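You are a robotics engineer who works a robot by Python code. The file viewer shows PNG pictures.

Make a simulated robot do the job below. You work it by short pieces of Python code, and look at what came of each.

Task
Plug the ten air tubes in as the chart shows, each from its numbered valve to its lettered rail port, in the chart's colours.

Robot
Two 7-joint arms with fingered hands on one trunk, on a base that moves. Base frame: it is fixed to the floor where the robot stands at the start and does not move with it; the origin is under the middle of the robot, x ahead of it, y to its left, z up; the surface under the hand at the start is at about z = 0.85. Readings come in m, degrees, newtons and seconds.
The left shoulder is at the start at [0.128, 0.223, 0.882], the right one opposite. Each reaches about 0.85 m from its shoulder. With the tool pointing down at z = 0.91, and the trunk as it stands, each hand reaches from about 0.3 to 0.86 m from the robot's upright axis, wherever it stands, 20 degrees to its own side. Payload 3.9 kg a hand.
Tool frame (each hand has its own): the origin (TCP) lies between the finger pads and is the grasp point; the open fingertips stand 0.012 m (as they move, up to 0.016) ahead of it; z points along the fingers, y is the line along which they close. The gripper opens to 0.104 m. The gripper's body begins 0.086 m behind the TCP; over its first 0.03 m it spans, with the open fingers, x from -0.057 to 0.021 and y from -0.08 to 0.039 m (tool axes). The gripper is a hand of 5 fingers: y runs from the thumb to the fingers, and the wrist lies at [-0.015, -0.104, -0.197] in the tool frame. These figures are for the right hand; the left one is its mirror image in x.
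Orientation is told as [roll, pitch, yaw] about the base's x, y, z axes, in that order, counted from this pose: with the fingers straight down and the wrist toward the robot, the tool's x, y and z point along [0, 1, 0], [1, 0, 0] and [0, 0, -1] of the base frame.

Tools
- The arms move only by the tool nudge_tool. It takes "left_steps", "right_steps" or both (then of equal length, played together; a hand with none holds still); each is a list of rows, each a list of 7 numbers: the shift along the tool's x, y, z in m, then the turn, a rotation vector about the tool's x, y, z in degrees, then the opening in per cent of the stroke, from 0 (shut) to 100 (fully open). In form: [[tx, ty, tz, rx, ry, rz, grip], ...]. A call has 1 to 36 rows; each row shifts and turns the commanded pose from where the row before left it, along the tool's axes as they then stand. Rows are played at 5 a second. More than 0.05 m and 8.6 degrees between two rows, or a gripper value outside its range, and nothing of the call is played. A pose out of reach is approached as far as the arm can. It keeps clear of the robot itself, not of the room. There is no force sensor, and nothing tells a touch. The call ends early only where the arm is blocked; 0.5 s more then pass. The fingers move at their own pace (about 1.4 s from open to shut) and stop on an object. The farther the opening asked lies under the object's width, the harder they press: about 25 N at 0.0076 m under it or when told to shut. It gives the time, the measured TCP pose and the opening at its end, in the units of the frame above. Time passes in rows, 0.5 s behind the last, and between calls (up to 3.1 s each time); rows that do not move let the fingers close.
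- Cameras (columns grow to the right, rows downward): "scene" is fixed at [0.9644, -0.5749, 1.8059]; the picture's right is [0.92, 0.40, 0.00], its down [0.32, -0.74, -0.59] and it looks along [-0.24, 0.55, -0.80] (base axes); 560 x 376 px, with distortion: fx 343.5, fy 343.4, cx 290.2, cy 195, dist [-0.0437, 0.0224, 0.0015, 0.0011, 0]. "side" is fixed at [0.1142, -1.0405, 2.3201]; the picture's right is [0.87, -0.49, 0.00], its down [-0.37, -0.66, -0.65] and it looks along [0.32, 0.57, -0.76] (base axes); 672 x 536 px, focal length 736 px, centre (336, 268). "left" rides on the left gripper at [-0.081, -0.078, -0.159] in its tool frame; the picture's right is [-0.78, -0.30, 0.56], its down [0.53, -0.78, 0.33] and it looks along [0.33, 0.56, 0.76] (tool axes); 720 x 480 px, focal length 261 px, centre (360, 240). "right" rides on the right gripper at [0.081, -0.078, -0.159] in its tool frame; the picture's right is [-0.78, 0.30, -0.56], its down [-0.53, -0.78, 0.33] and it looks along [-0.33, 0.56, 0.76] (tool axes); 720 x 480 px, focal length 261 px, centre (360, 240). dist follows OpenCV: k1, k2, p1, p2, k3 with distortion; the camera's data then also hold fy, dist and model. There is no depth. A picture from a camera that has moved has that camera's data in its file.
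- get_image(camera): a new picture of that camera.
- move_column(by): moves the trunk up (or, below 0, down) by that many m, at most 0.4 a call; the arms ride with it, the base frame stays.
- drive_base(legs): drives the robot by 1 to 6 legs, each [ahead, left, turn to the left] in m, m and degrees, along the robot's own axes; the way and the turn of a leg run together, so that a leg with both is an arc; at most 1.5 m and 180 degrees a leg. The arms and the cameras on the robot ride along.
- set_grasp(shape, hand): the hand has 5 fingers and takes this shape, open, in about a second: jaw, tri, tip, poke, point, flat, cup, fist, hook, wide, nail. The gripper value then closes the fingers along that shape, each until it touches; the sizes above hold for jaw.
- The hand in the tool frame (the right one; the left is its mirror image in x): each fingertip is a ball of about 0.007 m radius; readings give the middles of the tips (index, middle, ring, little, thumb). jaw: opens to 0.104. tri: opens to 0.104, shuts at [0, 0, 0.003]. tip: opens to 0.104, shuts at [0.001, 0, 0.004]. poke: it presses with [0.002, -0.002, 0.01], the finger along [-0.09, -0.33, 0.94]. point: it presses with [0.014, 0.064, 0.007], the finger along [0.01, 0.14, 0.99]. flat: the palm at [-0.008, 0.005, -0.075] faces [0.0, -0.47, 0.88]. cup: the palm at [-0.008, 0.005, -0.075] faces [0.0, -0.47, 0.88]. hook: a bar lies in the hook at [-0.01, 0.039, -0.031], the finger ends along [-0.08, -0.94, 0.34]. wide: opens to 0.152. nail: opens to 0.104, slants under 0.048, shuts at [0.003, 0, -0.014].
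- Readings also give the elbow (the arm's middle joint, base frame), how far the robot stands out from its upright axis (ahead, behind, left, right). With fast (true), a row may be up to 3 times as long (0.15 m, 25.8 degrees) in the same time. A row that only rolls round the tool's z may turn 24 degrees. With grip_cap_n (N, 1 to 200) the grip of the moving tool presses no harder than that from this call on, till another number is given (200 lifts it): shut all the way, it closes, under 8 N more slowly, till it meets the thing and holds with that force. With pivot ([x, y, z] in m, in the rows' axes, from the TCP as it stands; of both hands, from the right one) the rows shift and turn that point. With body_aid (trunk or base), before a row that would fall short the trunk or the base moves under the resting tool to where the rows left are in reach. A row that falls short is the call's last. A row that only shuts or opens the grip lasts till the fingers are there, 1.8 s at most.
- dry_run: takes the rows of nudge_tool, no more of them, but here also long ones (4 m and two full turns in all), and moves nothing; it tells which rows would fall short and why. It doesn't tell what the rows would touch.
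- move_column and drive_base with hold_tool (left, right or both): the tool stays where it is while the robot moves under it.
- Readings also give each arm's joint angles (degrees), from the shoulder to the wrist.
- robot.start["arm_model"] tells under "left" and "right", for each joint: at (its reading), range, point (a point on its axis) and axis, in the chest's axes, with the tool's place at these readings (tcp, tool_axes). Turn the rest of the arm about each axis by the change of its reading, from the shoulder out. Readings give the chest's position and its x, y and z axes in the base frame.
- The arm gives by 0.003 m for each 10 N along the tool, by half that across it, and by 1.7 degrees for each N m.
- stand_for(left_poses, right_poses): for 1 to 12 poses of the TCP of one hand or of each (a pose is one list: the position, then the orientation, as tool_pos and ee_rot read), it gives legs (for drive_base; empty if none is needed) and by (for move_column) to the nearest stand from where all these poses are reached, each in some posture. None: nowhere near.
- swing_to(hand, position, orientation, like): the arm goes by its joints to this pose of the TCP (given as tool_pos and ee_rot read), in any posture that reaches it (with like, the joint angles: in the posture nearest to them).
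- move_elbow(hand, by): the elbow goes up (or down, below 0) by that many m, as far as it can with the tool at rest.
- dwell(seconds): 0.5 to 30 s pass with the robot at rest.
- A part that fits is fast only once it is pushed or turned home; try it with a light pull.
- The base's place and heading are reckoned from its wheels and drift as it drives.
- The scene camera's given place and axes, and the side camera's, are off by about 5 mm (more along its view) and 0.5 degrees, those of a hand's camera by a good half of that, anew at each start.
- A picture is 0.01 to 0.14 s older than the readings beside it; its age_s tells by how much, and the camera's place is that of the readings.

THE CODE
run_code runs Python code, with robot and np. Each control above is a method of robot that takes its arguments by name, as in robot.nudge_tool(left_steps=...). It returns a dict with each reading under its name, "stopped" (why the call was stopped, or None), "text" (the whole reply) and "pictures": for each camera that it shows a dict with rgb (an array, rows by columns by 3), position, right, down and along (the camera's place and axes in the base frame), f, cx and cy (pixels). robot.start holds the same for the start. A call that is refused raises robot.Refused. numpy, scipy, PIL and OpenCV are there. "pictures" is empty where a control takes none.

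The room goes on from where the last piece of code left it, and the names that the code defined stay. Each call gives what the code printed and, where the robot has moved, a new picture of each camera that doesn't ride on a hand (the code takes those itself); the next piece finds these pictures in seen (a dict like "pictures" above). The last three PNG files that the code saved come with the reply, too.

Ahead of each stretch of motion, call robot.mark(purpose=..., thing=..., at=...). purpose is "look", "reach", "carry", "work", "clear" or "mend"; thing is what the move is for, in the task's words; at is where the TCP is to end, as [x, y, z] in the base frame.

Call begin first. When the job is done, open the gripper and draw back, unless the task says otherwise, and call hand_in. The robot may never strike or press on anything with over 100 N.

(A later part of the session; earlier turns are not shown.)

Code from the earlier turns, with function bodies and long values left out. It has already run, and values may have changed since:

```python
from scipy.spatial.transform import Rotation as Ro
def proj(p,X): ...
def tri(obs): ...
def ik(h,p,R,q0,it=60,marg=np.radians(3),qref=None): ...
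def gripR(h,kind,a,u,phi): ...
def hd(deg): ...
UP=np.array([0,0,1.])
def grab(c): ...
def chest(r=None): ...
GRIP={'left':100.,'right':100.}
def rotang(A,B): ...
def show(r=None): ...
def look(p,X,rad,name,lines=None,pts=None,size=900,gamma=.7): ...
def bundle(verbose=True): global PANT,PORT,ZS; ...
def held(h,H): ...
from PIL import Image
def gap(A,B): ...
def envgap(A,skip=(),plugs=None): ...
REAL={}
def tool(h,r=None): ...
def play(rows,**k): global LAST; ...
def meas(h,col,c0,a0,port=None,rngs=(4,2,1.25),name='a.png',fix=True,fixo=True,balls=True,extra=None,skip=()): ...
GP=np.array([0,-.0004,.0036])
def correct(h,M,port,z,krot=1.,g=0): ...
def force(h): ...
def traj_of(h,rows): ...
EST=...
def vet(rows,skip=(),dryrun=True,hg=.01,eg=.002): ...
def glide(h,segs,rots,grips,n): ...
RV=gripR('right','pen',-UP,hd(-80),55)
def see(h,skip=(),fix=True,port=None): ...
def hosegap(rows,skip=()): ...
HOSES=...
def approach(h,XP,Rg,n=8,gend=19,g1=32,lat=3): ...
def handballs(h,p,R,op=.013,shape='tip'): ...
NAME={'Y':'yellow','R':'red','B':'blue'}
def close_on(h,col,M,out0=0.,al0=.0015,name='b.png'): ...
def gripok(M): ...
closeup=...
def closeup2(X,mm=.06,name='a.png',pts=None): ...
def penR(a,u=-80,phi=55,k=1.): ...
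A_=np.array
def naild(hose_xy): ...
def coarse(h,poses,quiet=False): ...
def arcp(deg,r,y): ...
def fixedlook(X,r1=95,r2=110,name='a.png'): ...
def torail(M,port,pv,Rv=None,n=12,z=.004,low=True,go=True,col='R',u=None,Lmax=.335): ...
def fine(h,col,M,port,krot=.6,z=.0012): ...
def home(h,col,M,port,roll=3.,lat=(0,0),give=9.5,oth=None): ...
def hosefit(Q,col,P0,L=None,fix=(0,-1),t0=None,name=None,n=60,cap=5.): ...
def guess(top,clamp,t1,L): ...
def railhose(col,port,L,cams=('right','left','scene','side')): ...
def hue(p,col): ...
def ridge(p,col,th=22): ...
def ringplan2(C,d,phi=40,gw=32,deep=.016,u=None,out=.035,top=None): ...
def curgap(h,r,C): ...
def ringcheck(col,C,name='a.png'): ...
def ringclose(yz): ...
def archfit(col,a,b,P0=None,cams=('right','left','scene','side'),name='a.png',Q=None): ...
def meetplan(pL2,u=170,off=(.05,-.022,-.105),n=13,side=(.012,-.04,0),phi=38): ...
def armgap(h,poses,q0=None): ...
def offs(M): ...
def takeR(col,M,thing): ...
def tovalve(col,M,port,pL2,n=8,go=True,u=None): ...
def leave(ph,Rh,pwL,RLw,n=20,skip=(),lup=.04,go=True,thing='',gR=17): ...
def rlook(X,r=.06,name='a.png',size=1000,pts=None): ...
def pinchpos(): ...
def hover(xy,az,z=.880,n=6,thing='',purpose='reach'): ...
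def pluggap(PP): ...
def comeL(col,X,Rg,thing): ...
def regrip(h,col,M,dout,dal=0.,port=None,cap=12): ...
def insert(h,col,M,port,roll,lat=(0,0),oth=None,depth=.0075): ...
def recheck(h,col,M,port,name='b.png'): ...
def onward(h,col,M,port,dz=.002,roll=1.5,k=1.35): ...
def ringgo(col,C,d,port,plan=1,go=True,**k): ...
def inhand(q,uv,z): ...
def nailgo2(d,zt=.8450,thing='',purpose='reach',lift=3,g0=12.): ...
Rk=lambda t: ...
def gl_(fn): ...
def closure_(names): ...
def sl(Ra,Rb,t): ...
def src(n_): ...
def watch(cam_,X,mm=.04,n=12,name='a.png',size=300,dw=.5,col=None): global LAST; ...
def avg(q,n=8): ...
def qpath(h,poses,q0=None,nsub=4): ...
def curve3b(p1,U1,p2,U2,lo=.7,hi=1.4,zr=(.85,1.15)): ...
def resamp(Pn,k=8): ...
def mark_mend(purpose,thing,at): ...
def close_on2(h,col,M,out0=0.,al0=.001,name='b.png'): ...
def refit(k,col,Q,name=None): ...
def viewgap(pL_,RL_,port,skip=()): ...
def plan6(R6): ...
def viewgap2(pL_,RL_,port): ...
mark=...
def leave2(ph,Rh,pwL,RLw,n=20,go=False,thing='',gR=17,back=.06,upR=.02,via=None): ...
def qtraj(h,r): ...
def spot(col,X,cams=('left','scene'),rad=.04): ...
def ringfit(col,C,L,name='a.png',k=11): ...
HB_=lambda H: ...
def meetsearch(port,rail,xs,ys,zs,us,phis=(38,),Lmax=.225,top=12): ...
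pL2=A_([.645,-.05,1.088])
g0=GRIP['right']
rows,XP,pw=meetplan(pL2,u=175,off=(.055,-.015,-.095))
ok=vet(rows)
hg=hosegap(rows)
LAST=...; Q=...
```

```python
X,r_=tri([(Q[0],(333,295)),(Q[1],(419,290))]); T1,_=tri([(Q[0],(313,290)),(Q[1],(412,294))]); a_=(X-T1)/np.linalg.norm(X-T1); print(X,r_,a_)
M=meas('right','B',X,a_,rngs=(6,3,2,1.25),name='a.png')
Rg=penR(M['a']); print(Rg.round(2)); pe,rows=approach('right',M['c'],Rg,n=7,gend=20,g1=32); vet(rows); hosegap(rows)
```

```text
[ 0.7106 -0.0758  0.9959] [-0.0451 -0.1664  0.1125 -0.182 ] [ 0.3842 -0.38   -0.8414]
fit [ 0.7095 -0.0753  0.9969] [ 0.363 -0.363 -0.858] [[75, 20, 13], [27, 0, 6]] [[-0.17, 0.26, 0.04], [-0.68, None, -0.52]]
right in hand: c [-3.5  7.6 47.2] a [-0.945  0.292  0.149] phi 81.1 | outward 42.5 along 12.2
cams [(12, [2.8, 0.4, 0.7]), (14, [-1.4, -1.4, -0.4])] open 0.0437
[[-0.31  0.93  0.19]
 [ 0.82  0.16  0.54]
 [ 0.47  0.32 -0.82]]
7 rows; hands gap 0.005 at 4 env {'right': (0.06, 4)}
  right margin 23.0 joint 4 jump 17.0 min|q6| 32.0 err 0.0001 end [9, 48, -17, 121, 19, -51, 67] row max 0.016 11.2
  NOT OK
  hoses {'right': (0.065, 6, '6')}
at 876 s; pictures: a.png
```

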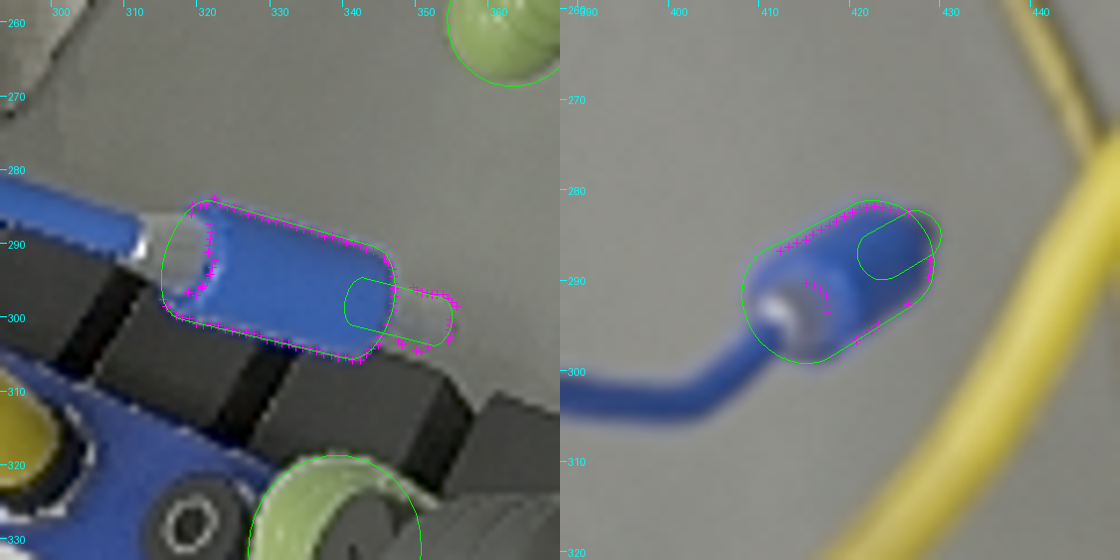

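```python
BL=handballs('left',*tool('left'),.004)
for u in (-80,-70,-60,-50):
    for phi in (50,55,60):
        Rg=penR(M['a'],u=u,phi=phi); pe=M['c']-Rg@GP
        q_=qpath('right',[tool('right'),(pe,Rg)])[0]
        print(u,phi,round(gap(handballs('right',pe,Rg,.02),BL),3),round(rotang(tool('right')[1],Rg)),q_)
LAST=robot.dwell(seconds=1.5)
M2=meas('right','B',M['c'],M['a'],rngs=(6,3,2,1.25),name='a.png')
```

```text
-80 50 -0.009 35 [ 12.  48. -21. 122.  16. -58.  68.   0.]
-80 55 0.005 31 [  9.  48. -17. 121.  19. -51.  67.   0.]
-80 60 0.02 27 [  6.  48. -14. 119.  23. -44.  66.   0.]
-70 50 -0.001 36 [ 19.  54. -24. 118.  33. -54.  57.   0.]
-70 55 0.013 31 [ 16.  55. -22. 116.  38. -48.  56.   0.]
-70 60 0.028 27 [ 13.  55. -20. 114.  43. -42.  54.   0.]
-60 50 0.004 39 [ 27.  57. -29. 112.  51. -54.  43.   0.]
-60 55 0.017 35 [ 25.  57. -27. 110.  57. -50.  40.   0.]
-60 60 0.032 32 [ 23.  58. -26. 108.  64. -45.  36.   0.]
-50 50 0.005 46 [ 35.  56. -33. 104.  66. -59.  26.   0.]
-50 55 0.019 42 [ 33.  56. -31. 102.  72. -56.  23.   0.]
-50 60 0.033 39 [ 32.  56. -30.  99.  79. -55.  20.   0.]
fit [ 0.7093 -0.0753  0.9969] [ 0.355 -0.365 -0.861] [[75, 21, 13], [34, 0, 6]] [[-0.17, 0.34, 0.07], [-0.36, None, -0.28]]
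right in hand: c [-3.5  7.5 47.1] a [-0.947  0.284  0.149] phi 81.1 | outward 42.4 along 12.1
cams [(12, [2.8, 0.4, 0.7]), (14, [-1.4, -1.4, -0.4])] open 0.0437
at 878 s; pictures: scene, side, a.png
```

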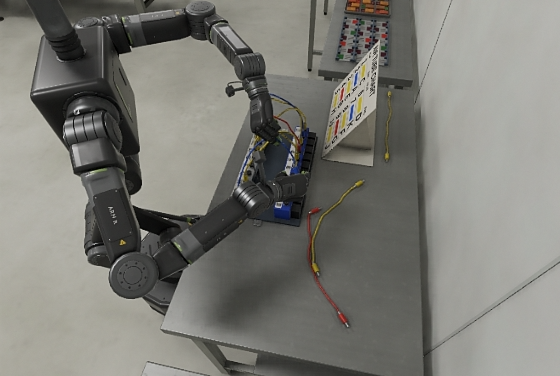

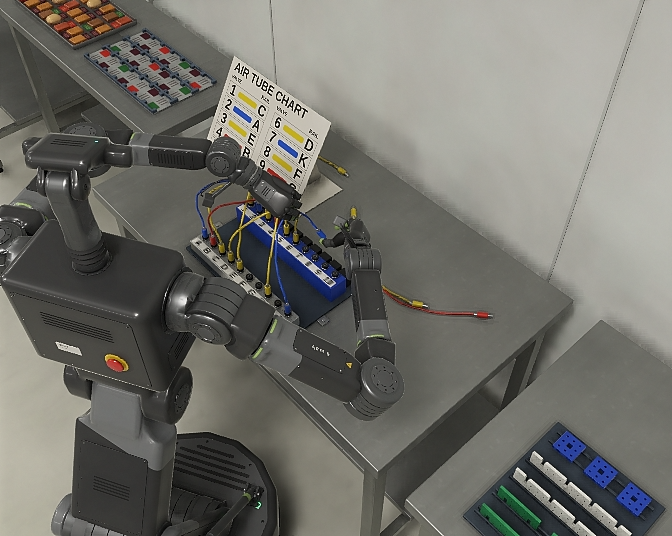

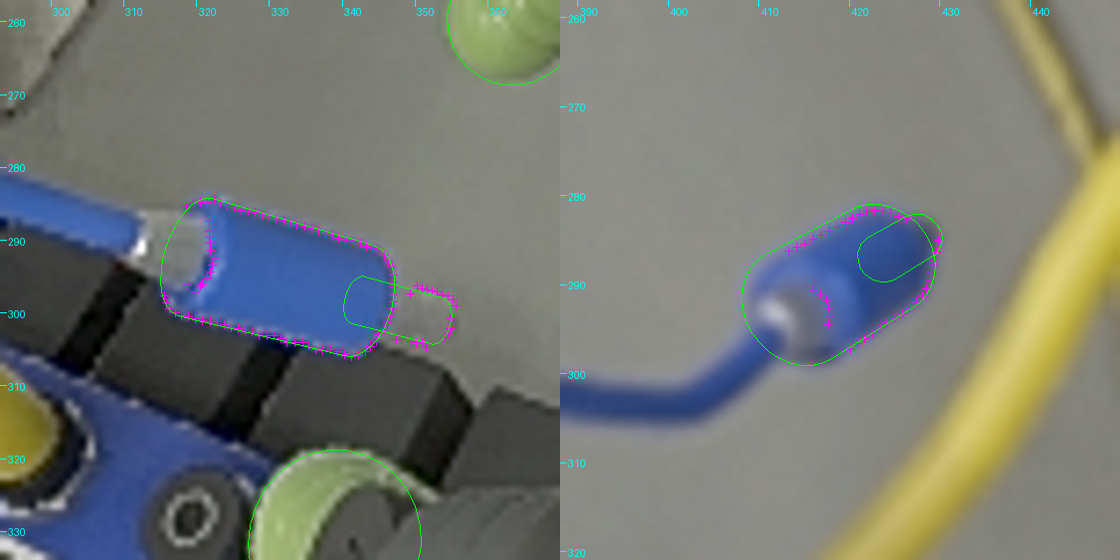

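```python
def takeR2(col,M,thing,u=-80,phi=55,n=7,out0=-.0002):
    Rg=penR(M['a'],u=u,phi=phi); pe,rows=approach('right',M['c'],Rg,n=n,gend=20,g1=34,lat=4)
    Tj=traj_of('right',rows['right']); ax=M['c']+np.outer(np.linspace(-.02,.0255,8),M['a']); PB=np.c_[ax,np.full(8,.007)]
    print('plug gap',[round(float(gap(handballs('right',p,R,w[6]*.00104),PB)),3) for p,R,w in zip(*Tj,rows['right'])])
    if not(vet(rows) and hosegap(rows)>.002): return M
    mark('reach',thing,pe); play(rows); M=meas('right',col,M['c'],M['a'],rngs=(6,3,2,1.25),name='a.png'); o=offs(M)
    if abs(o[0])>.004 or abs(o[1])>.006 or abs(o[2])>.004: print('not closed'); return M
    M=close_on('right',col,M,out0=out0,al0=.001); print(gripok(M)); return M
M=takeR2('B',M2,'blue tube 7, valve-end plug',u=-73,phi=57,n=9)
```

```text
plug gap [0.033, 0.03, 0.024, 0.017, 0.014, 0.01, 0.007, 0.004, 0.002]
9 rows; hands gap 0.017 at 6 env {'right': (0.061, 6)}
  right margin 27.0 joint 4 jump 9.0 min|q6| 32.0 err 0.0001 end [13, 53, -19, 117, 34, -47, 59] row max 0.012 7.7
  hoses {'right': (0.063, 8, '6')}
fit [ 0.709  -0.075   0.9974] [ 0.327 -0.381 -0.864] [[54, 0, 16], [25, 0, 6]] [[-0.2, None, -0.01], [-0.06, None, -0.25]]
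right in hand: c [ 0.  -0.9  4.6] a [-0.843 -0.028  0.536] phi 57.5 | outward 0.8 along 0.5
cams [(12, [2.7, 1.7, 1.0]), (14, [-1.4, -1.3, -0.4])] open 0.0207
shift [-1.1  0.8 -0.3]
fit [ 0.7109 -0.0745  0.9971] [ 0.318 -0.431 -0.844] [[25, 0, 16], [20, 0, 10]] [[-0.05, None, -0.0], [-0.19, None, -0.41]]
right in hand: c [-1.6  1.6  4.3] a [-0.869 -0.046  0.492] phi 60.5 | outward -0.1 along 1.6
cams [(12, [1.6, 1.4, 1.3]), (14, [-1.4, -1.3, -0.4])] open 0.0116
plug moved [ 1.9  0.5 -0.3]
True
at 883 s; pictures: scene, side, a.png, b.png
```

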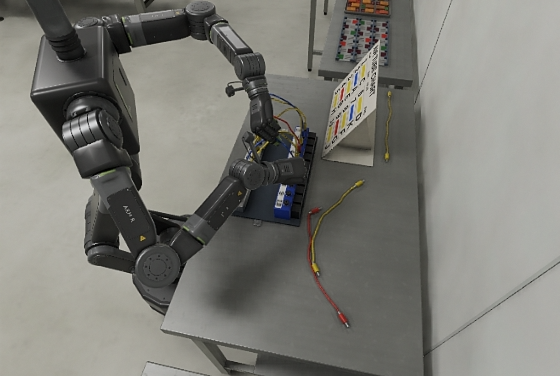

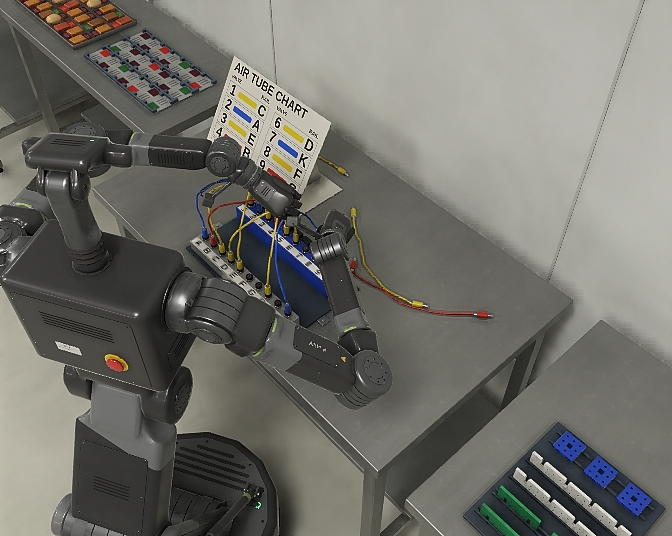

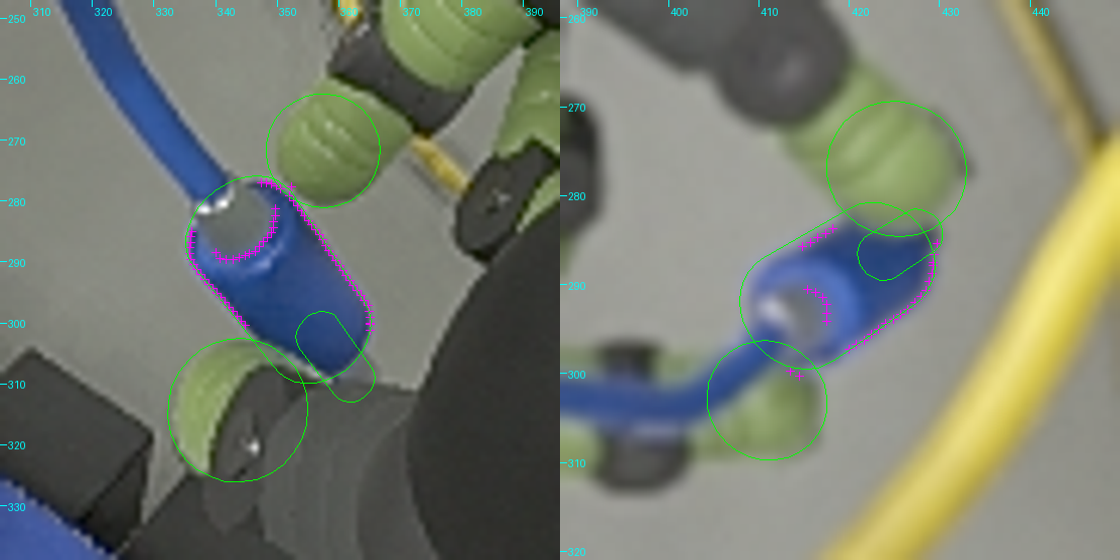

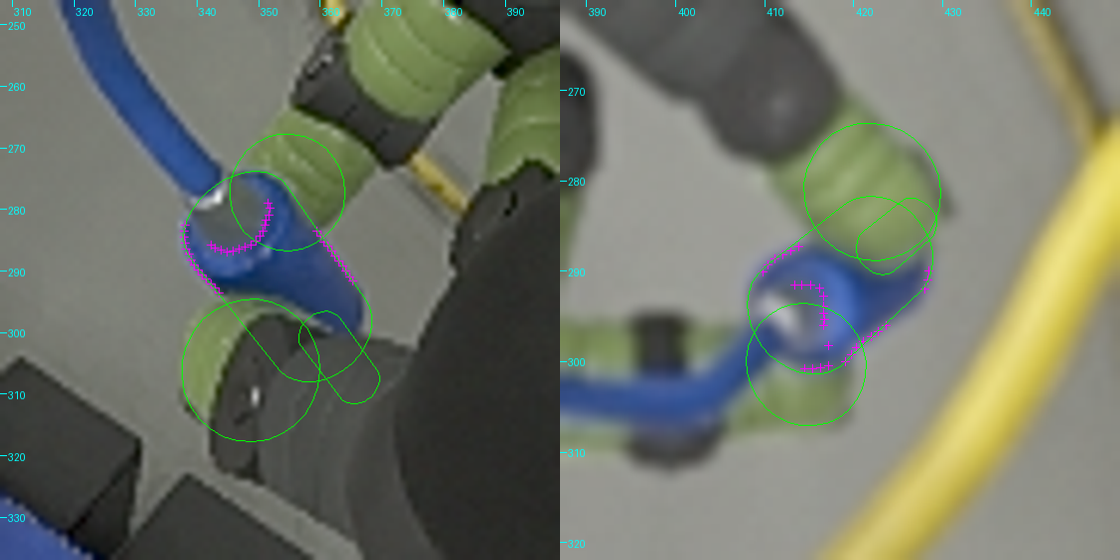

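```python
def tovalve2(col,M,port,pL2,n=8,go=True,yaw=0.,RL2=None,z=.0035,gL=None,hgmin=.001):
    pe,Re,_=correct('right',M,port,z,krot=1.); pa,Ra=tool('right'); pL,RL=tool('left'); hi=max(0.,.012-(pa[2]-pe[2]))
    Y_=Ro.from_rotvec(UP*np.radians(yaw)).as_matrix(); pe=PORT[port]+Y_@(pe-PORT[port]); Re=Y_@Re
    rows={'right':glide('right',[(np.r_[(pe-pa)[:2],0],0,n-2,3),(UP*(pe[2]-pa[2]+.008+hi),0,n-3,2.5),(-UP*(.008+hi),n-4,4,2)],[(Re,0,n-2,3)],[(n,0)],n),
          'left':glide('left',[(pL2-pL,0 if gL is None else 2,n-(0 if gL is None else 2),4)],[] if RL2 is None else [(RL2,0,n,4)],[(n,0)] if gL is None else [(1,gL),(n,gL)],n)}
    ok=vet(rows); hg=hosegap(rows); RL2=traj_of('left',rows['left'])[1][-1]; Rr2=Ro.from_rotvec(np.cross(Re[:,1],UP)*np.radians(5)).as_matrix()@Re
    g2=min(gap(handballs('right',pe-UP*.017,R_),handballs('left',pL2,RL2)) for R_ in(Re,Rr2)); print('hands gap at home',round(g2,3),'env',round(envgap(handballs('right',pe-UP*.017,Rr2),(port,)),3),'view',viewgap2(pL2,RL2,port))
    if ok and hg>hgmin and g2>.008 and go:
        mark('carry',f'{NAME[col]} tube to valve {port}',pe); play(rows); EST['right']=(pe,Re)
        return meas('right',col,*held('right',M['H']),port=port,rngs=(6,3,2,1.25))
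    return M
Q4=M['Q']; Q4pose=REAL['left']
for p2 in [(.65,-.042,1.085),(.65,-.048,1.085),(.645,-.04,1.09),(.655,-.04,1.085)]:
    print(p2,viewgap2(A_(p2),tool('left')[1],'7'))
tovalve2('B',M,'7',A_([.65,-.042,1.085]),n=10,go=False,yaw=-8);
```

```text
(0.65, -0.042, 1.085) {}
(0.65, -0.048, 1.085) {}
(0.645, -0.04, 1.09) {}
(0.655, -0.04, 1.085) {'6': 23}
10 rows; hands gap 0.016 at 0 env {'right': (0.017, 9), 'left': (0.127, 9)}
  right margin 26.0 joint 4 jump 3.0 min|q6| 31.0 err 0.0 end [3, 39, -14, 109, 37, -31, 69] row max 0.012 6.3
  left margin 29.0 joint 2 jump 1.0 min|q6| 38.0 err 0.0 end [88, 7, -90, 83, 99, -39, -67] row max 0.002 0.0
  hoses {'right': (0.026, 7, '6'), 'left': (0.017, 9, '5')}
hands gap at home 0.035 env 0.001 view {}
at 883 s; pictures: scene, side
```

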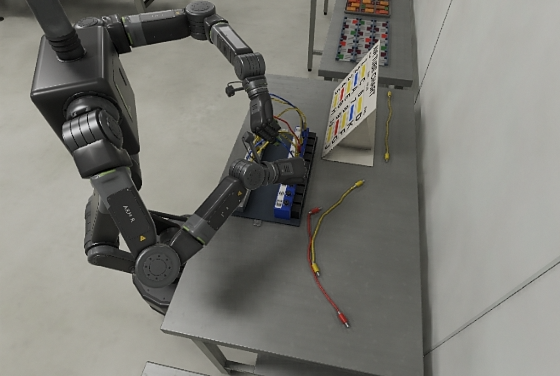

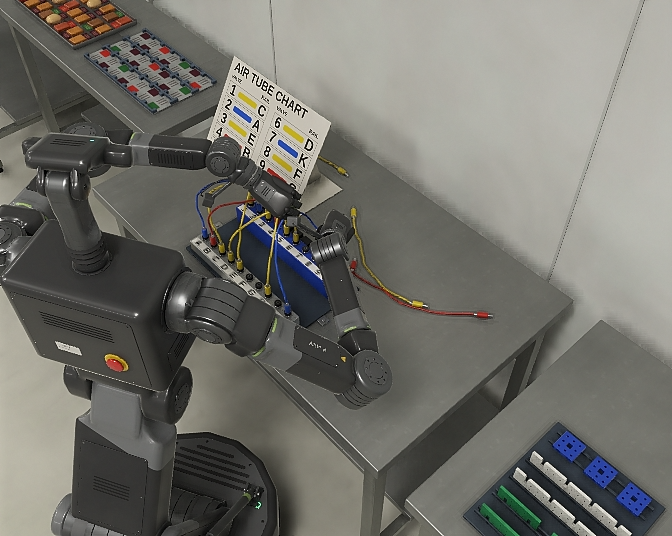

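```python
M=tovalve2('B',M,'7',A_([.651,-.049,1.085]),n=10,yaw=-8); closeup(M,'7')
```

```text
10 rows; hands gap 0.016 at 0 env {'right': (0.017, 9), 'left': (0.129, 9)}
  right margin 26.0 joint 4 jump 3.0 min|q6| 31.0 err 0.0 end [3, 39, -14, 109, 37, -31, 69] row max 0.012 6.3
  left margin 29.0 joint 2 jump 1.0 min|q6| 38.0 err 0.0001 end [88, 6, -91, 83, 99, -39, -66] row max 0.001 0.0
  hoses {'right': (0.026, 7, '6'), 'left': (0.022, 9, '5')}
hands gap at home 0.029 env 0.001 view {}
fit [ 0.6878 -0.0316  0.9595] [ 0.061  0.128 -0.99 ] [[25, 0, 0], [24, 5, 0]] [[-0.06, None, None], [-0.0, 0.02, None]]
right in hand: c [ 1.3 -2.8  2.5] a [-0.795  0.011  0.606] phi 52.7 | outward -0.1 along -1.7
tip - port [-2.7  3.8  9.9] tilt 8.1 cams [(7, [1.5, 1.0, 1.3]), (12, [0.4, -0.9, -0.3])] open 0.0112
at 886 s; pictures: scene, side, a.png, b.png
```

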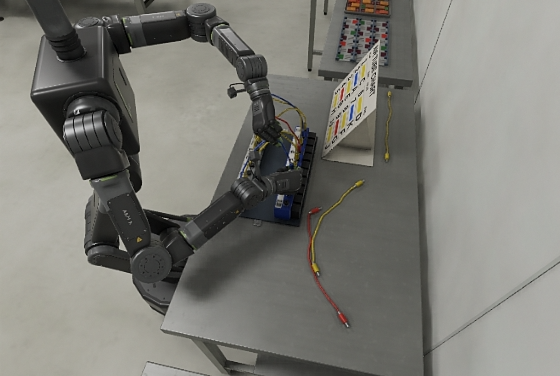

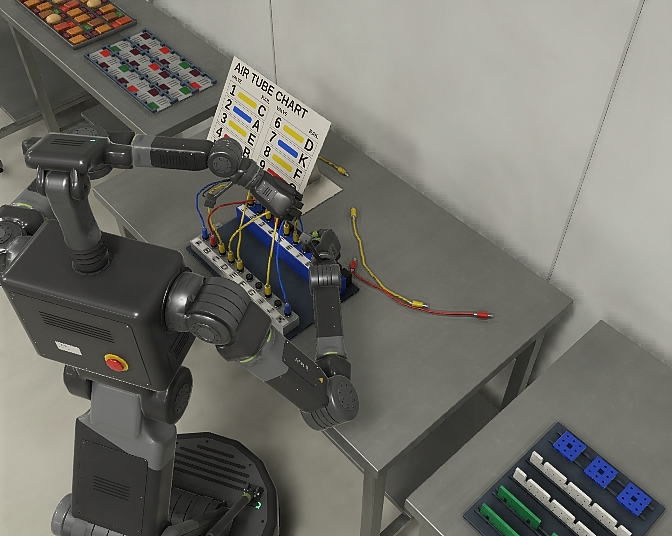

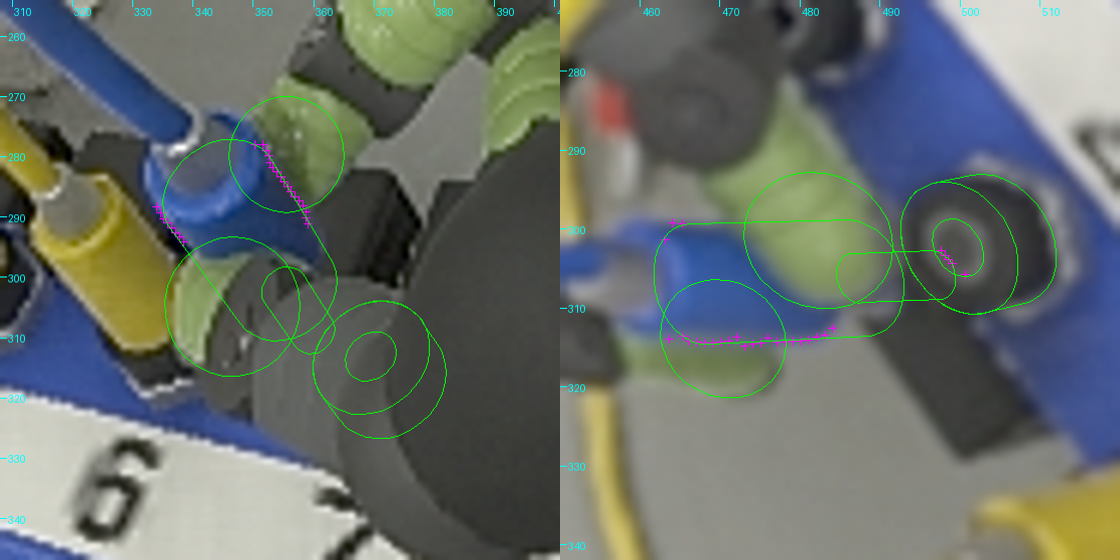

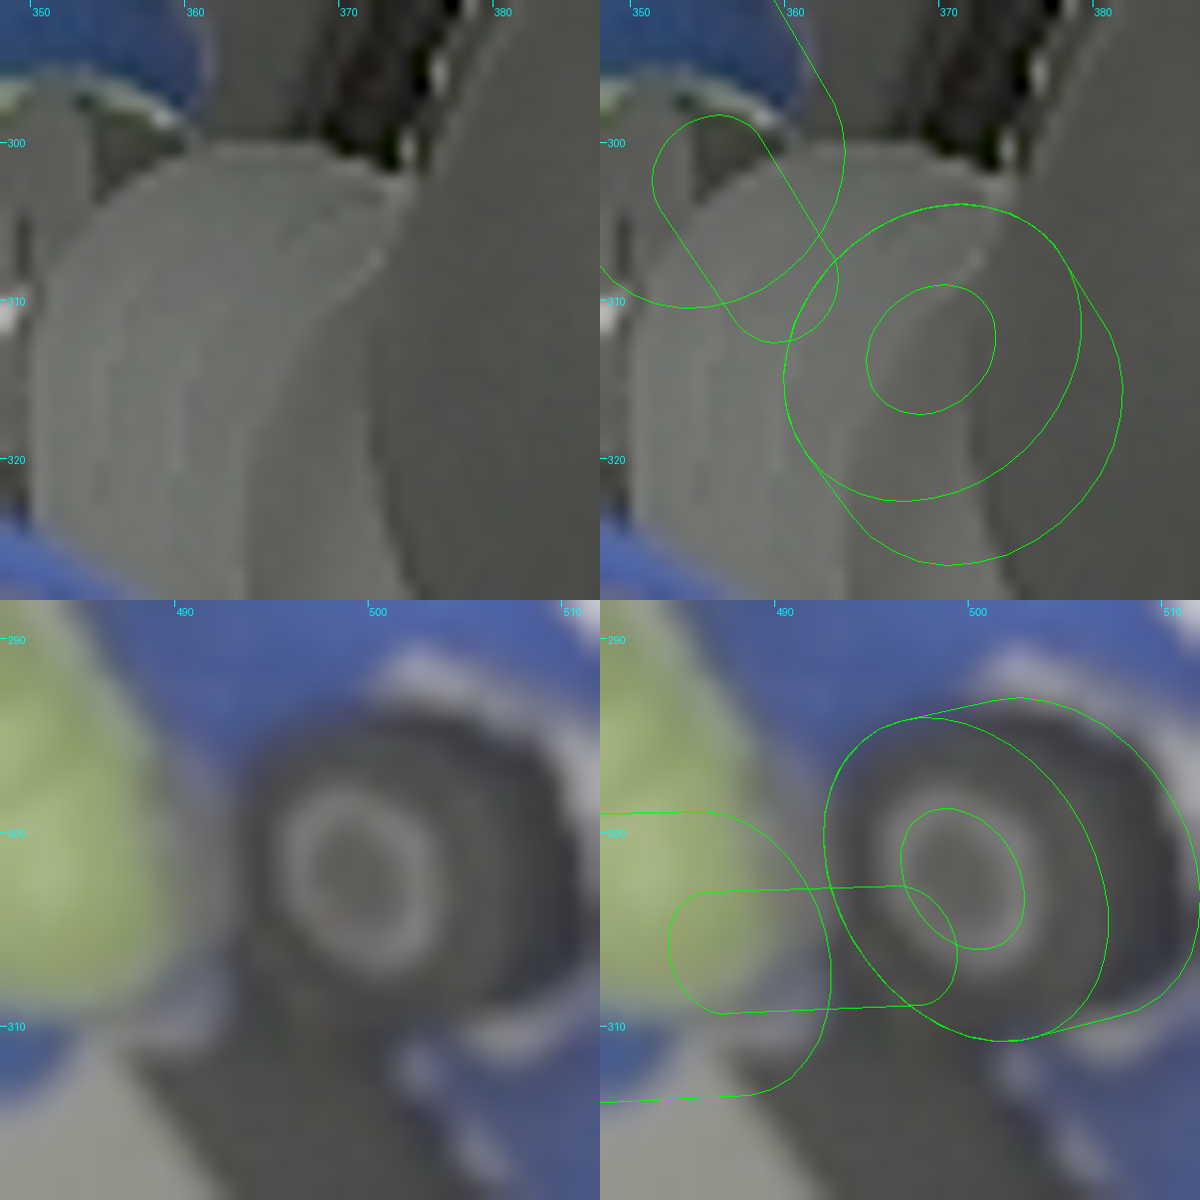

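```python
Q=M['Q']
T1,r_=tri([(Q[0],(339.5,281.5)),(Q[1],(456,306))]); print(T1,r_)
a0=A_([0.03,0.12,-.99]); M=meas('right','B',T1+a0*.017,a0,port='7',rngs=(5,3,2,1.25),name='a.png')
Image.fromarray(M['Q'][1]['rgb']).resize((1440,960)).save('b.png'); Image.fromarray(M['Q'][0]['rgb']).resize((1440,960)).save('c.png')
print(np.array(LAST['right_fingertips'])[[0,4]].tolist(),np.array(LAST['left_fingertips'])[[0,4]].tolist(),force('right'))
```

```text
[ 0.6841 -0.0362  0.9835] [-0.2627 -1.3481  1.3301 -1.4451]
fit [ 0.689  -0.0329  0.9693] [ 0.064  0.156 -0.986] [[55, 0, 16], [40, 6, 10]] [[-0.11, None, -0.04], [-0.32, 1.09, -0.19]]
right in hand: c [ 9.6 -0.7 -4.1] a [-0.777  0.017  0.629] phi 51.0 | outward 0.1 along -12.3
tip - port [-1.4  3.1 19.8] tilt 9.7 cams [(7, [2.5, -0.6, 1.2]), (11, [-0.3, -0.9, 0.3])] open 0.0112
give [0. 0. 0.] turn [0. 0. 0.]
[[0.0011, 0.0098, 0.0024], [0.001, -0.011, 0.0026]] [[-0.0016, 0.0033, 0.0036], [-0.0009, -0.0068, 0.0036]] [0. 0. 0.]
at 889 s; pictures: a.png, b.png, c.png
```

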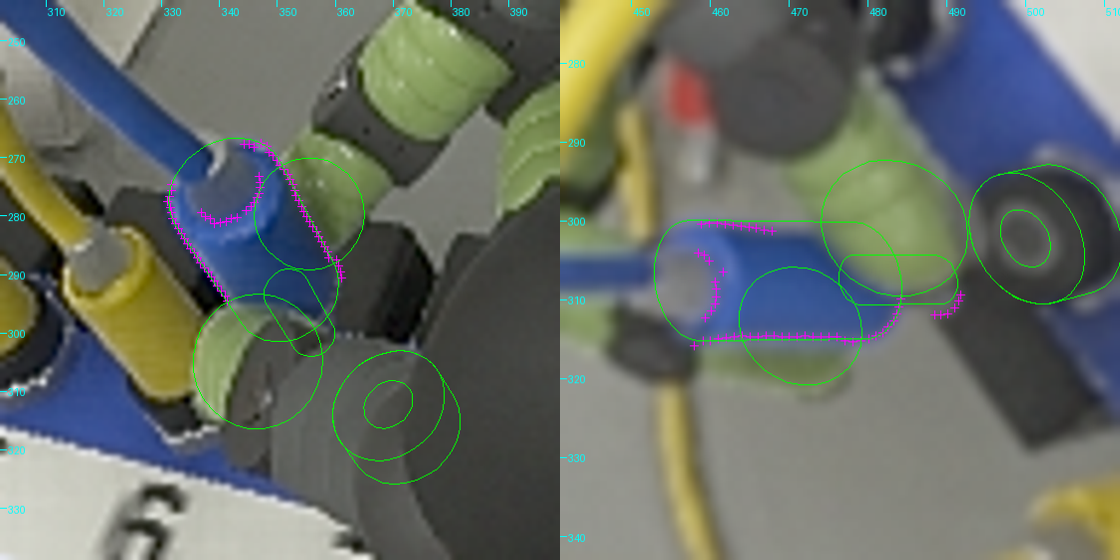

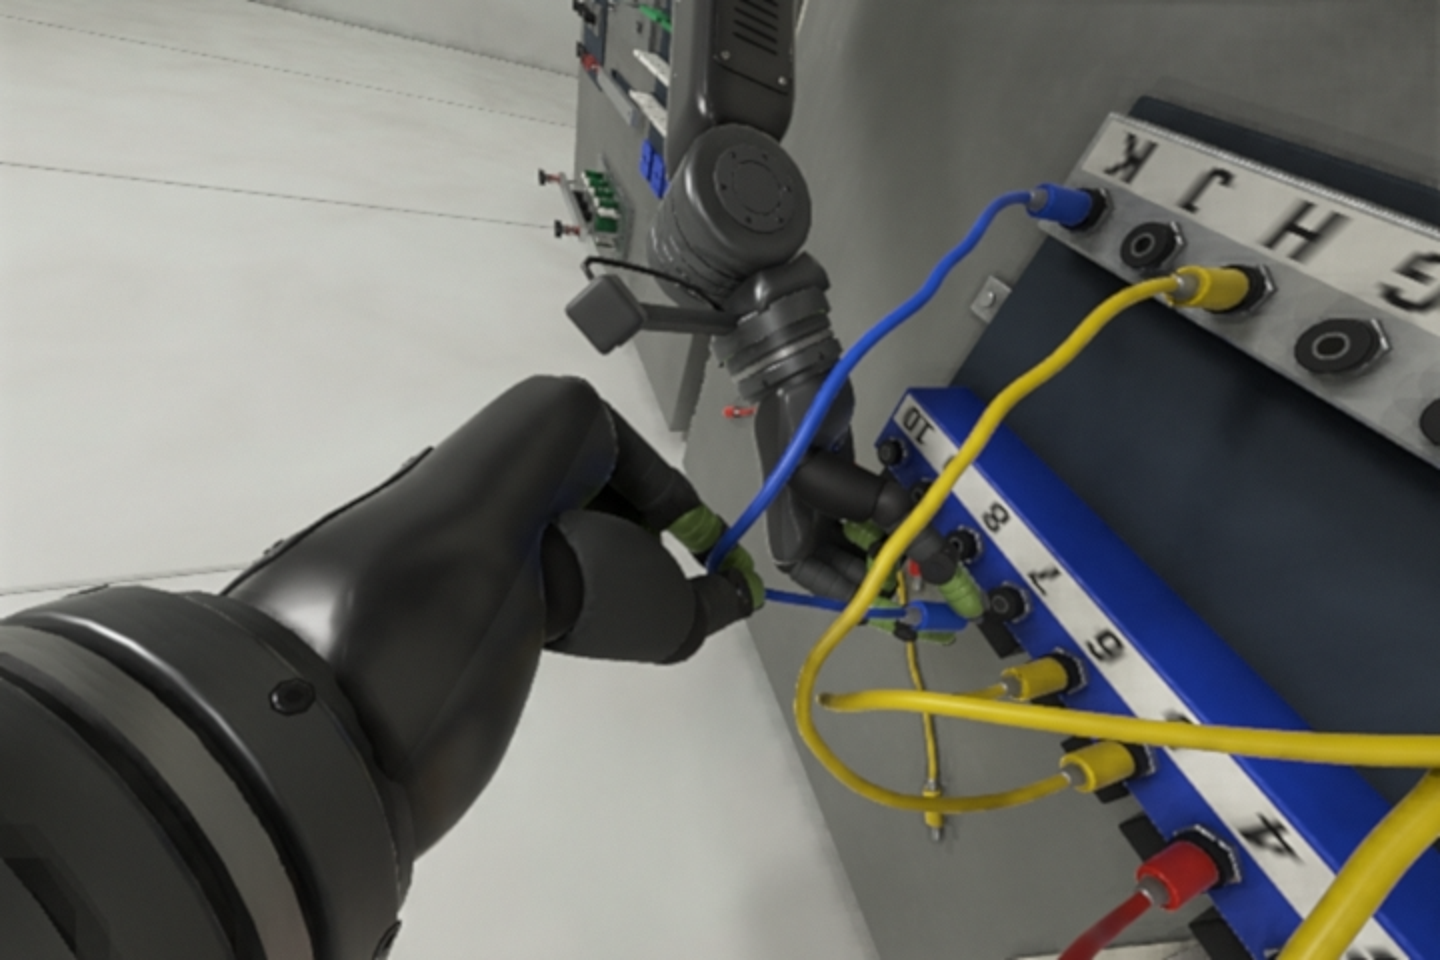

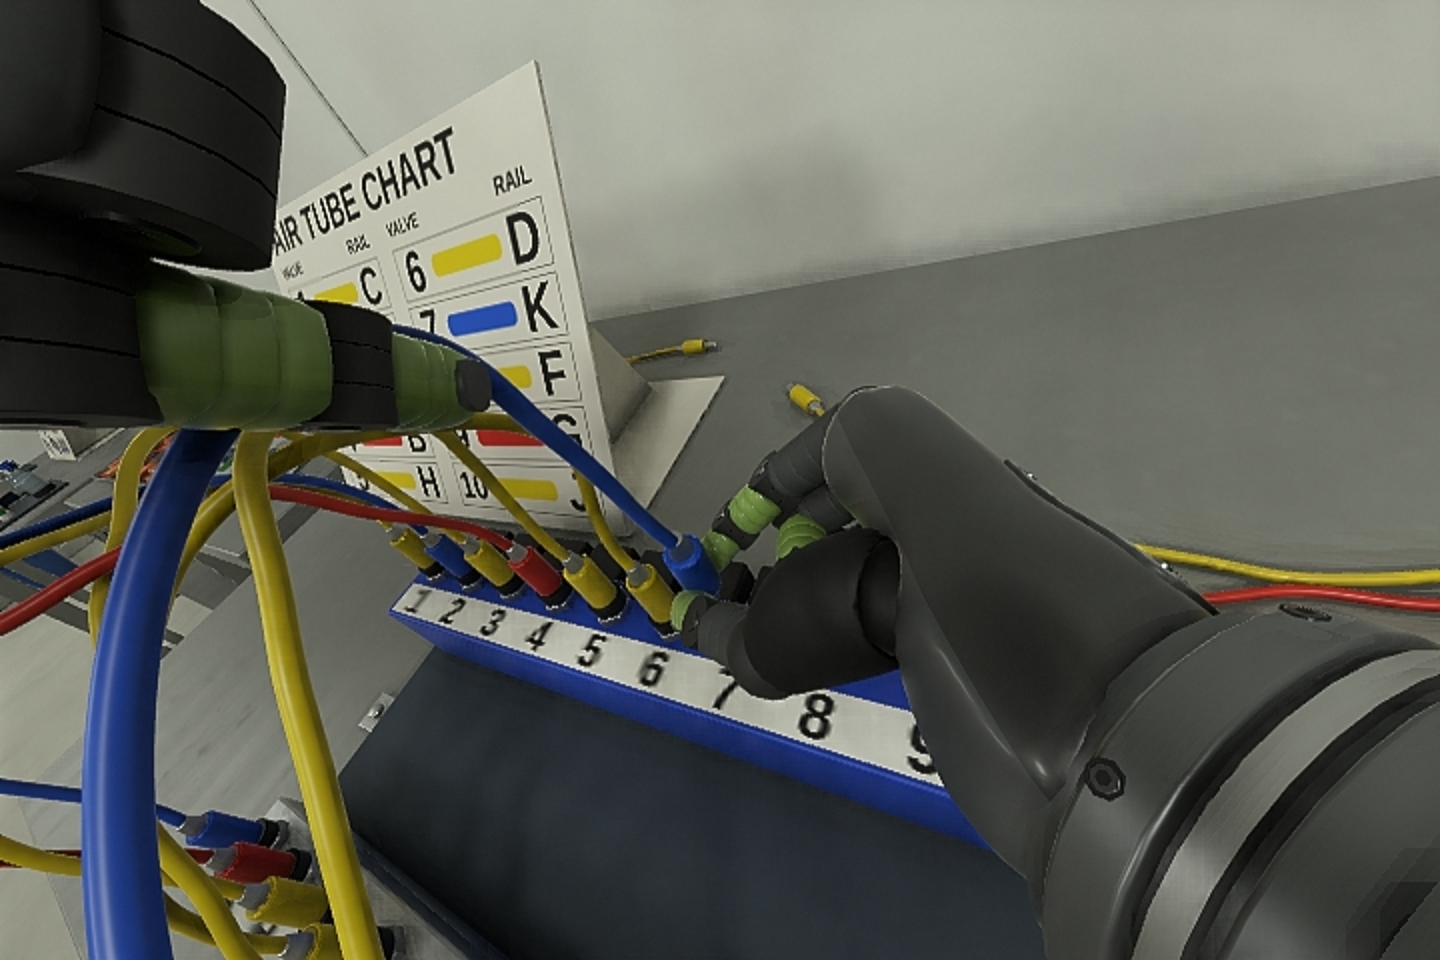

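```python
a_=A_([.31,-.35,-.884]); a_/=np.linalg.norm(a_); Rg=penR(a_,u=-75,phi=57); pe=A_([.713,-.072,.990])-Rg@GP; pa,Ra=tool('right'); n=8
rows={'right':glide('right',[(pe-pa,0,n-1,3)],[(Rg,0,n-1,3)],[(5,0),(6,26),(n,26)],n)}
ok=vet(rows); hg=hosegap(rows)
if ok:
    mark('mend','blue tube 7, grip the plug anew',pe); play(rows); EST['right']=None
    LAST=robot.dwell(seconds=1.5)
    Q=[see('right'),see('left')]; XP=pe+Rg@GP
    ims=[look(q_,XP,.04*q_['f']/np.linalg.norm(XP-q_['position']),None,size=700,pts=proj(q_,XP[None])).resize((700,700)) for q_ in Q]
    W_=Image.new('RGB',(1400,700)); [W_.paste(i,(700*j,0)) for j,i in enumerate(ims)]; W_.save('b.png')
    M=meas('right','B',XP,a_,rngs=(8,5,3,2,1.25),name='a.png')
```

```text
8 rows; hands gap 0.016 at 6 env {'right': (0.021, 0)}
  right margin 29.0 joint 4 jump 4.0 min|q6| 31.0 err 0.0001 end [13, 52, -19, 115, 35, -47, 60] row max 0.014 7.4
  hoses {'right': (0.028, 0, '6')}
fit [ 0.7158 -0.0603  0.9875] [ 0.118 -0.531 -0.839] [[36, 0, 0], [4, 9, 0]] [[-0.28, None, None], [0.35, 0.03, None]]
right in hand: c [ 8.4  5.6 10.5] a [-0.888 -0.22   0.404] phi 65.5 | outward 9.8 along -6.0
cams [(12, [1.6, 2.0, 1.5]), (13, [0.7, -0.3, 0.6])] open 0.0271
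at 897 s; pictures: scene, side, b.png, a.png
```

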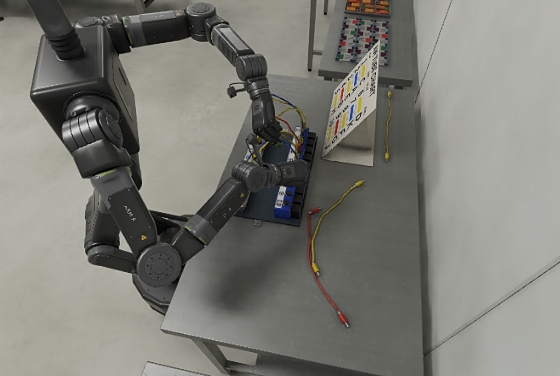

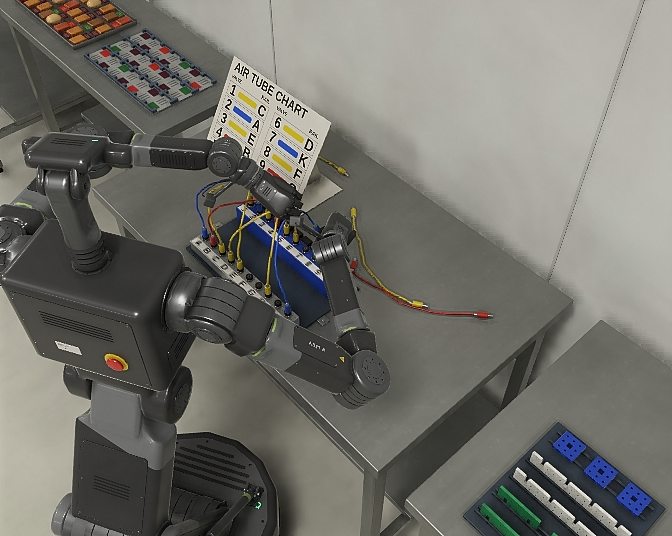

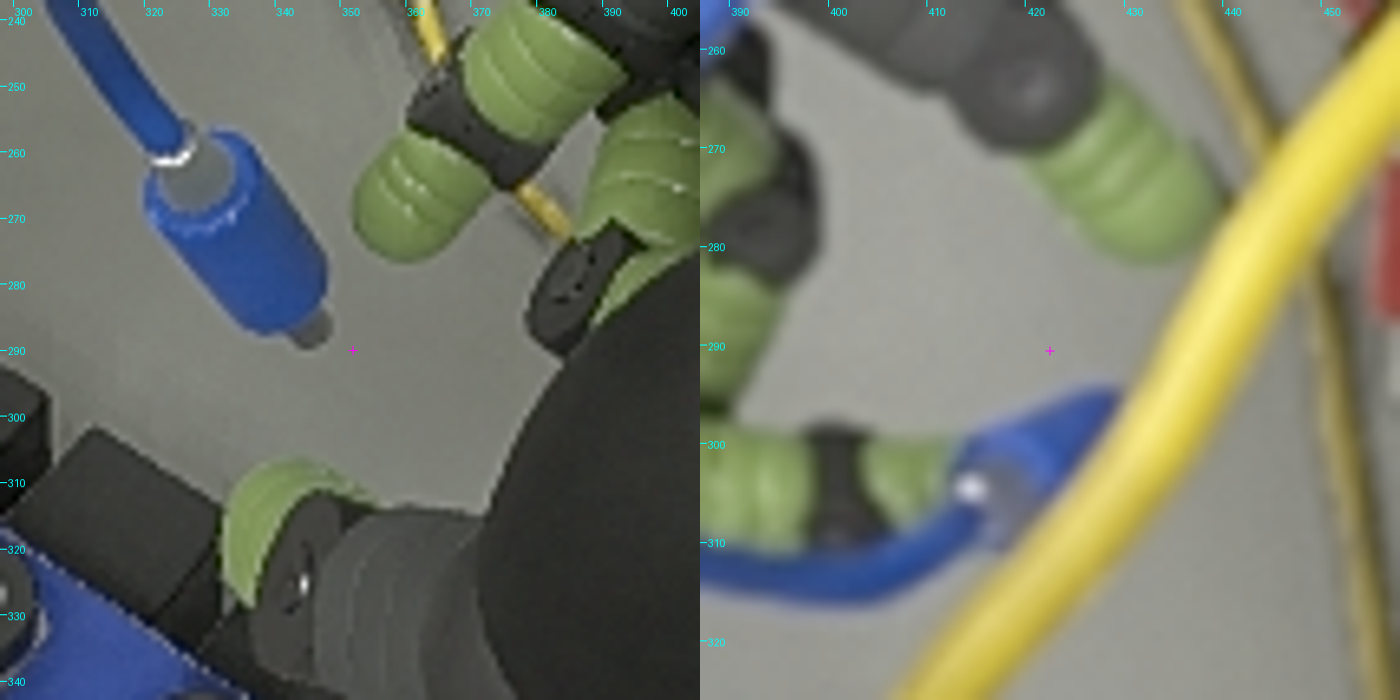

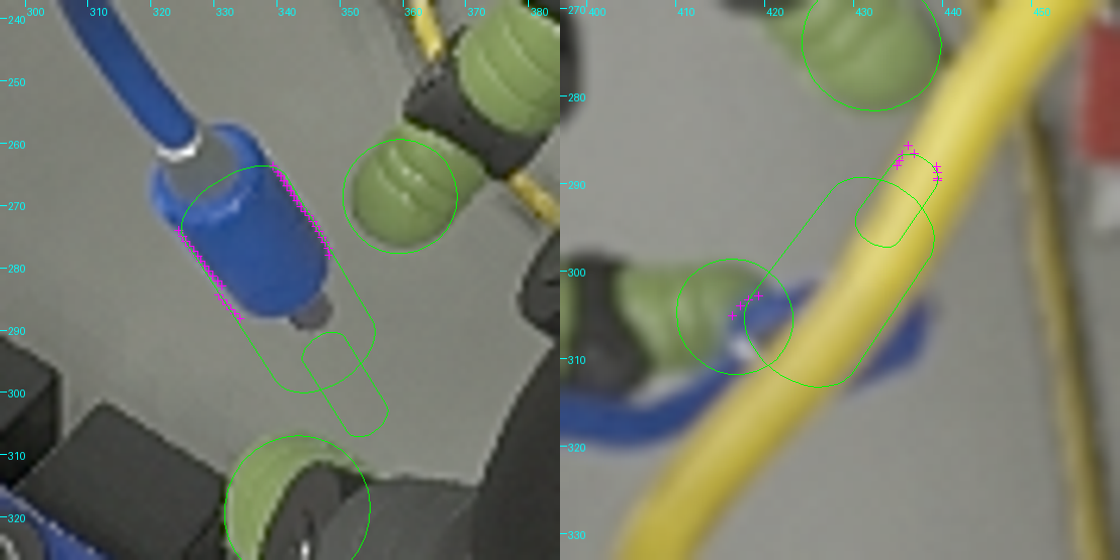

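```python
LAST=robot.dwell(seconds=3)
Q=[see('right'),see('left'),grab('side')]; XP=A_([.72,-.058,.995])
ims=[look(q_,XP,.035*q_['f']/np.linalg.norm(XP-q_['position']),None,size=650,pts=proj(q_,XP[None])).resize((650,650)) for q_ in Q]
W_=Image.new('RGB',(1950,650)); [W_.paste(i,(650*j,0)) for j,i in enumerate(ims)]; W_.save('b.png')
```

```text
at 900 s; pictures: scene, side, b.png
```

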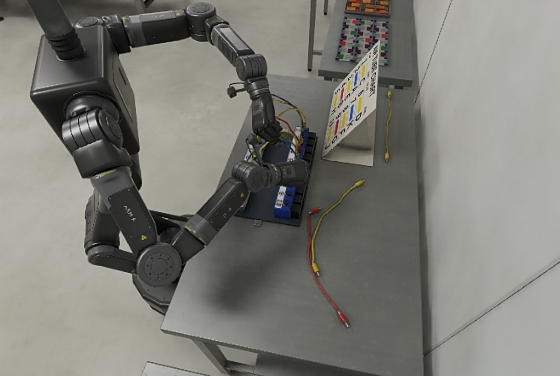

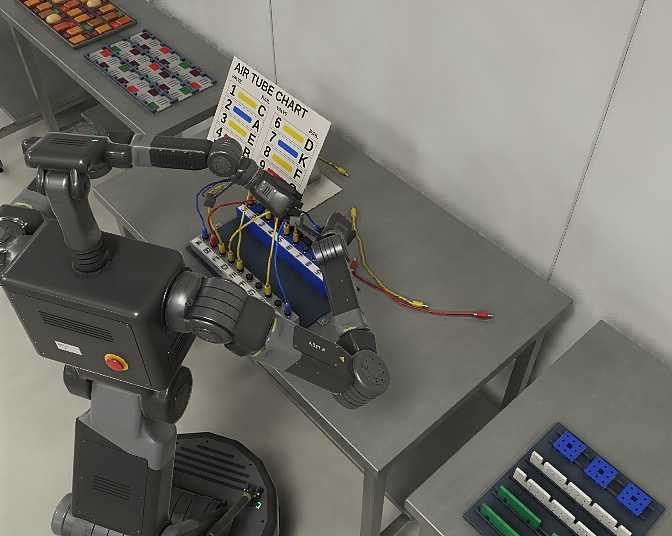

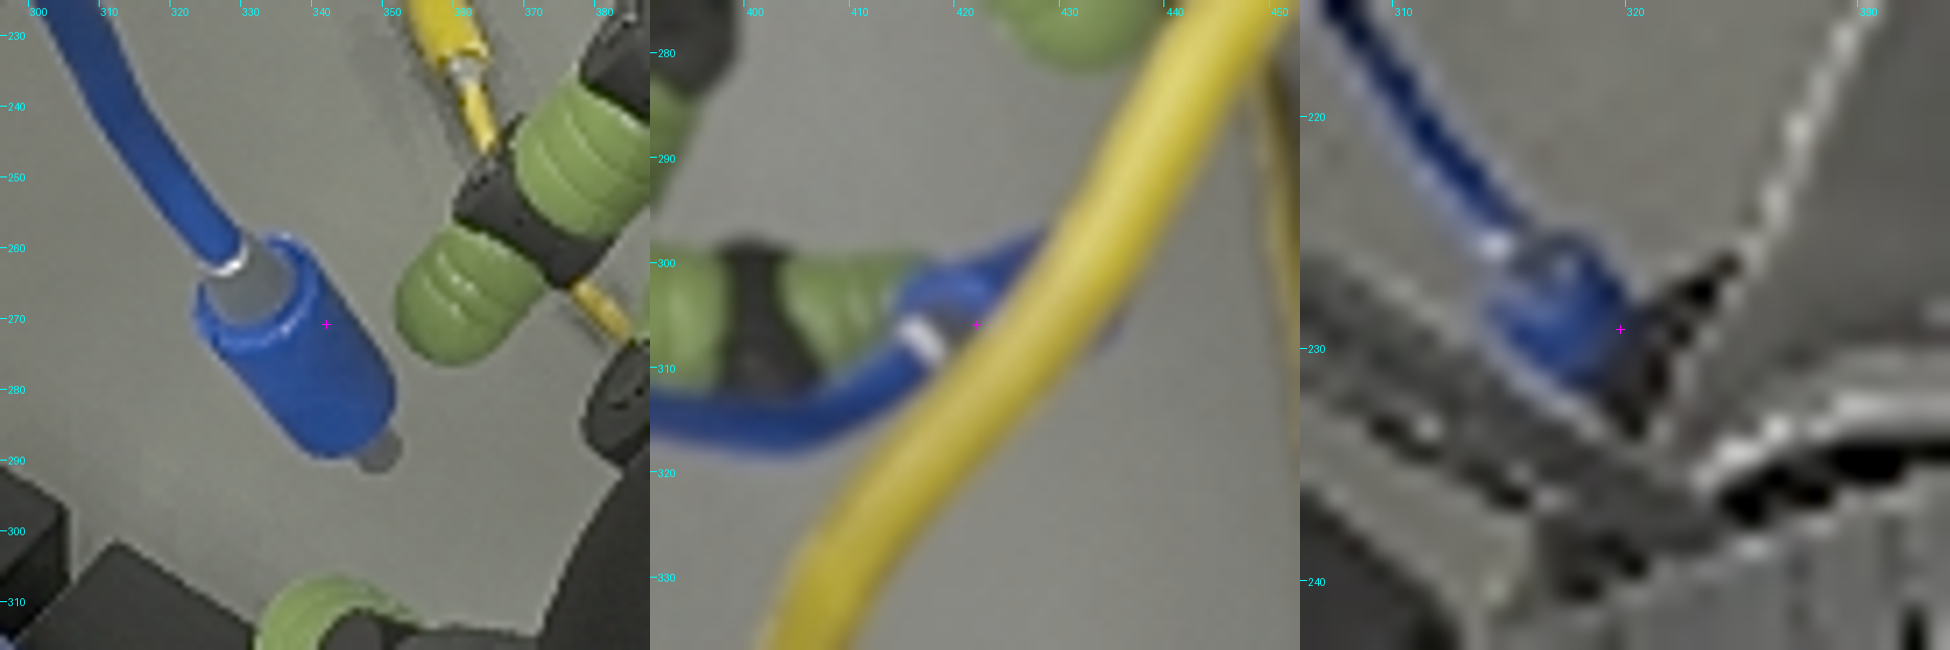

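```python
X,r_=tri([(Q[0],(338,274.5)),(Q[1],(425,304.5))]); T1,r2=tri([(Q[0],(332.3,266)),(Q[1],(420.5,306))]); a_=(X-T1)/np.linalg.norm(X-T1); print(X,r_,T1,r2,a_)
M=meas('right','B',X,A_([.33,-.27,-.905]),rngs=(3,2,1.25),name='a.png')
Rg=penR(M['a'],u=-75,phi=57); pe=M['c']-Rg@GP; print(round(gap(handballs('right',pe,Rg,.02),handballs('left',*tool('left'),.004)),3),rotang(Rg,tool('right')[1]))
```

```text
[ 0.7159 -0.0572  0.9939] [-0.0028  0.0274 -0.0241  0.0305] [ 0.7118 -0.054   1.0043] [-0.079   0.748  -0.6853  0.8261] [ 0.3572 -0.2714 -0.8937]
fit [ 0.7171 -0.0568  0.9928] [ 0.369 -0.266 -0.89 ] [[79, 16, 16], [9, 3, 3]] [[-0.18, 0.08, 0.01], [0.22, 0.65, 0.1]]
right in hand: c [13.5  9.   8.1] a [-0.791  0.072  0.607] phi 52.5 | outward 11.7 along -7.3
cams [(12, [1.6, 2.0, 1.5]), (13, [0.7, -0.3, 0.6])] open 0.0271
0.016 6.4584097855192875
at 900 s; pictures: a.png
```

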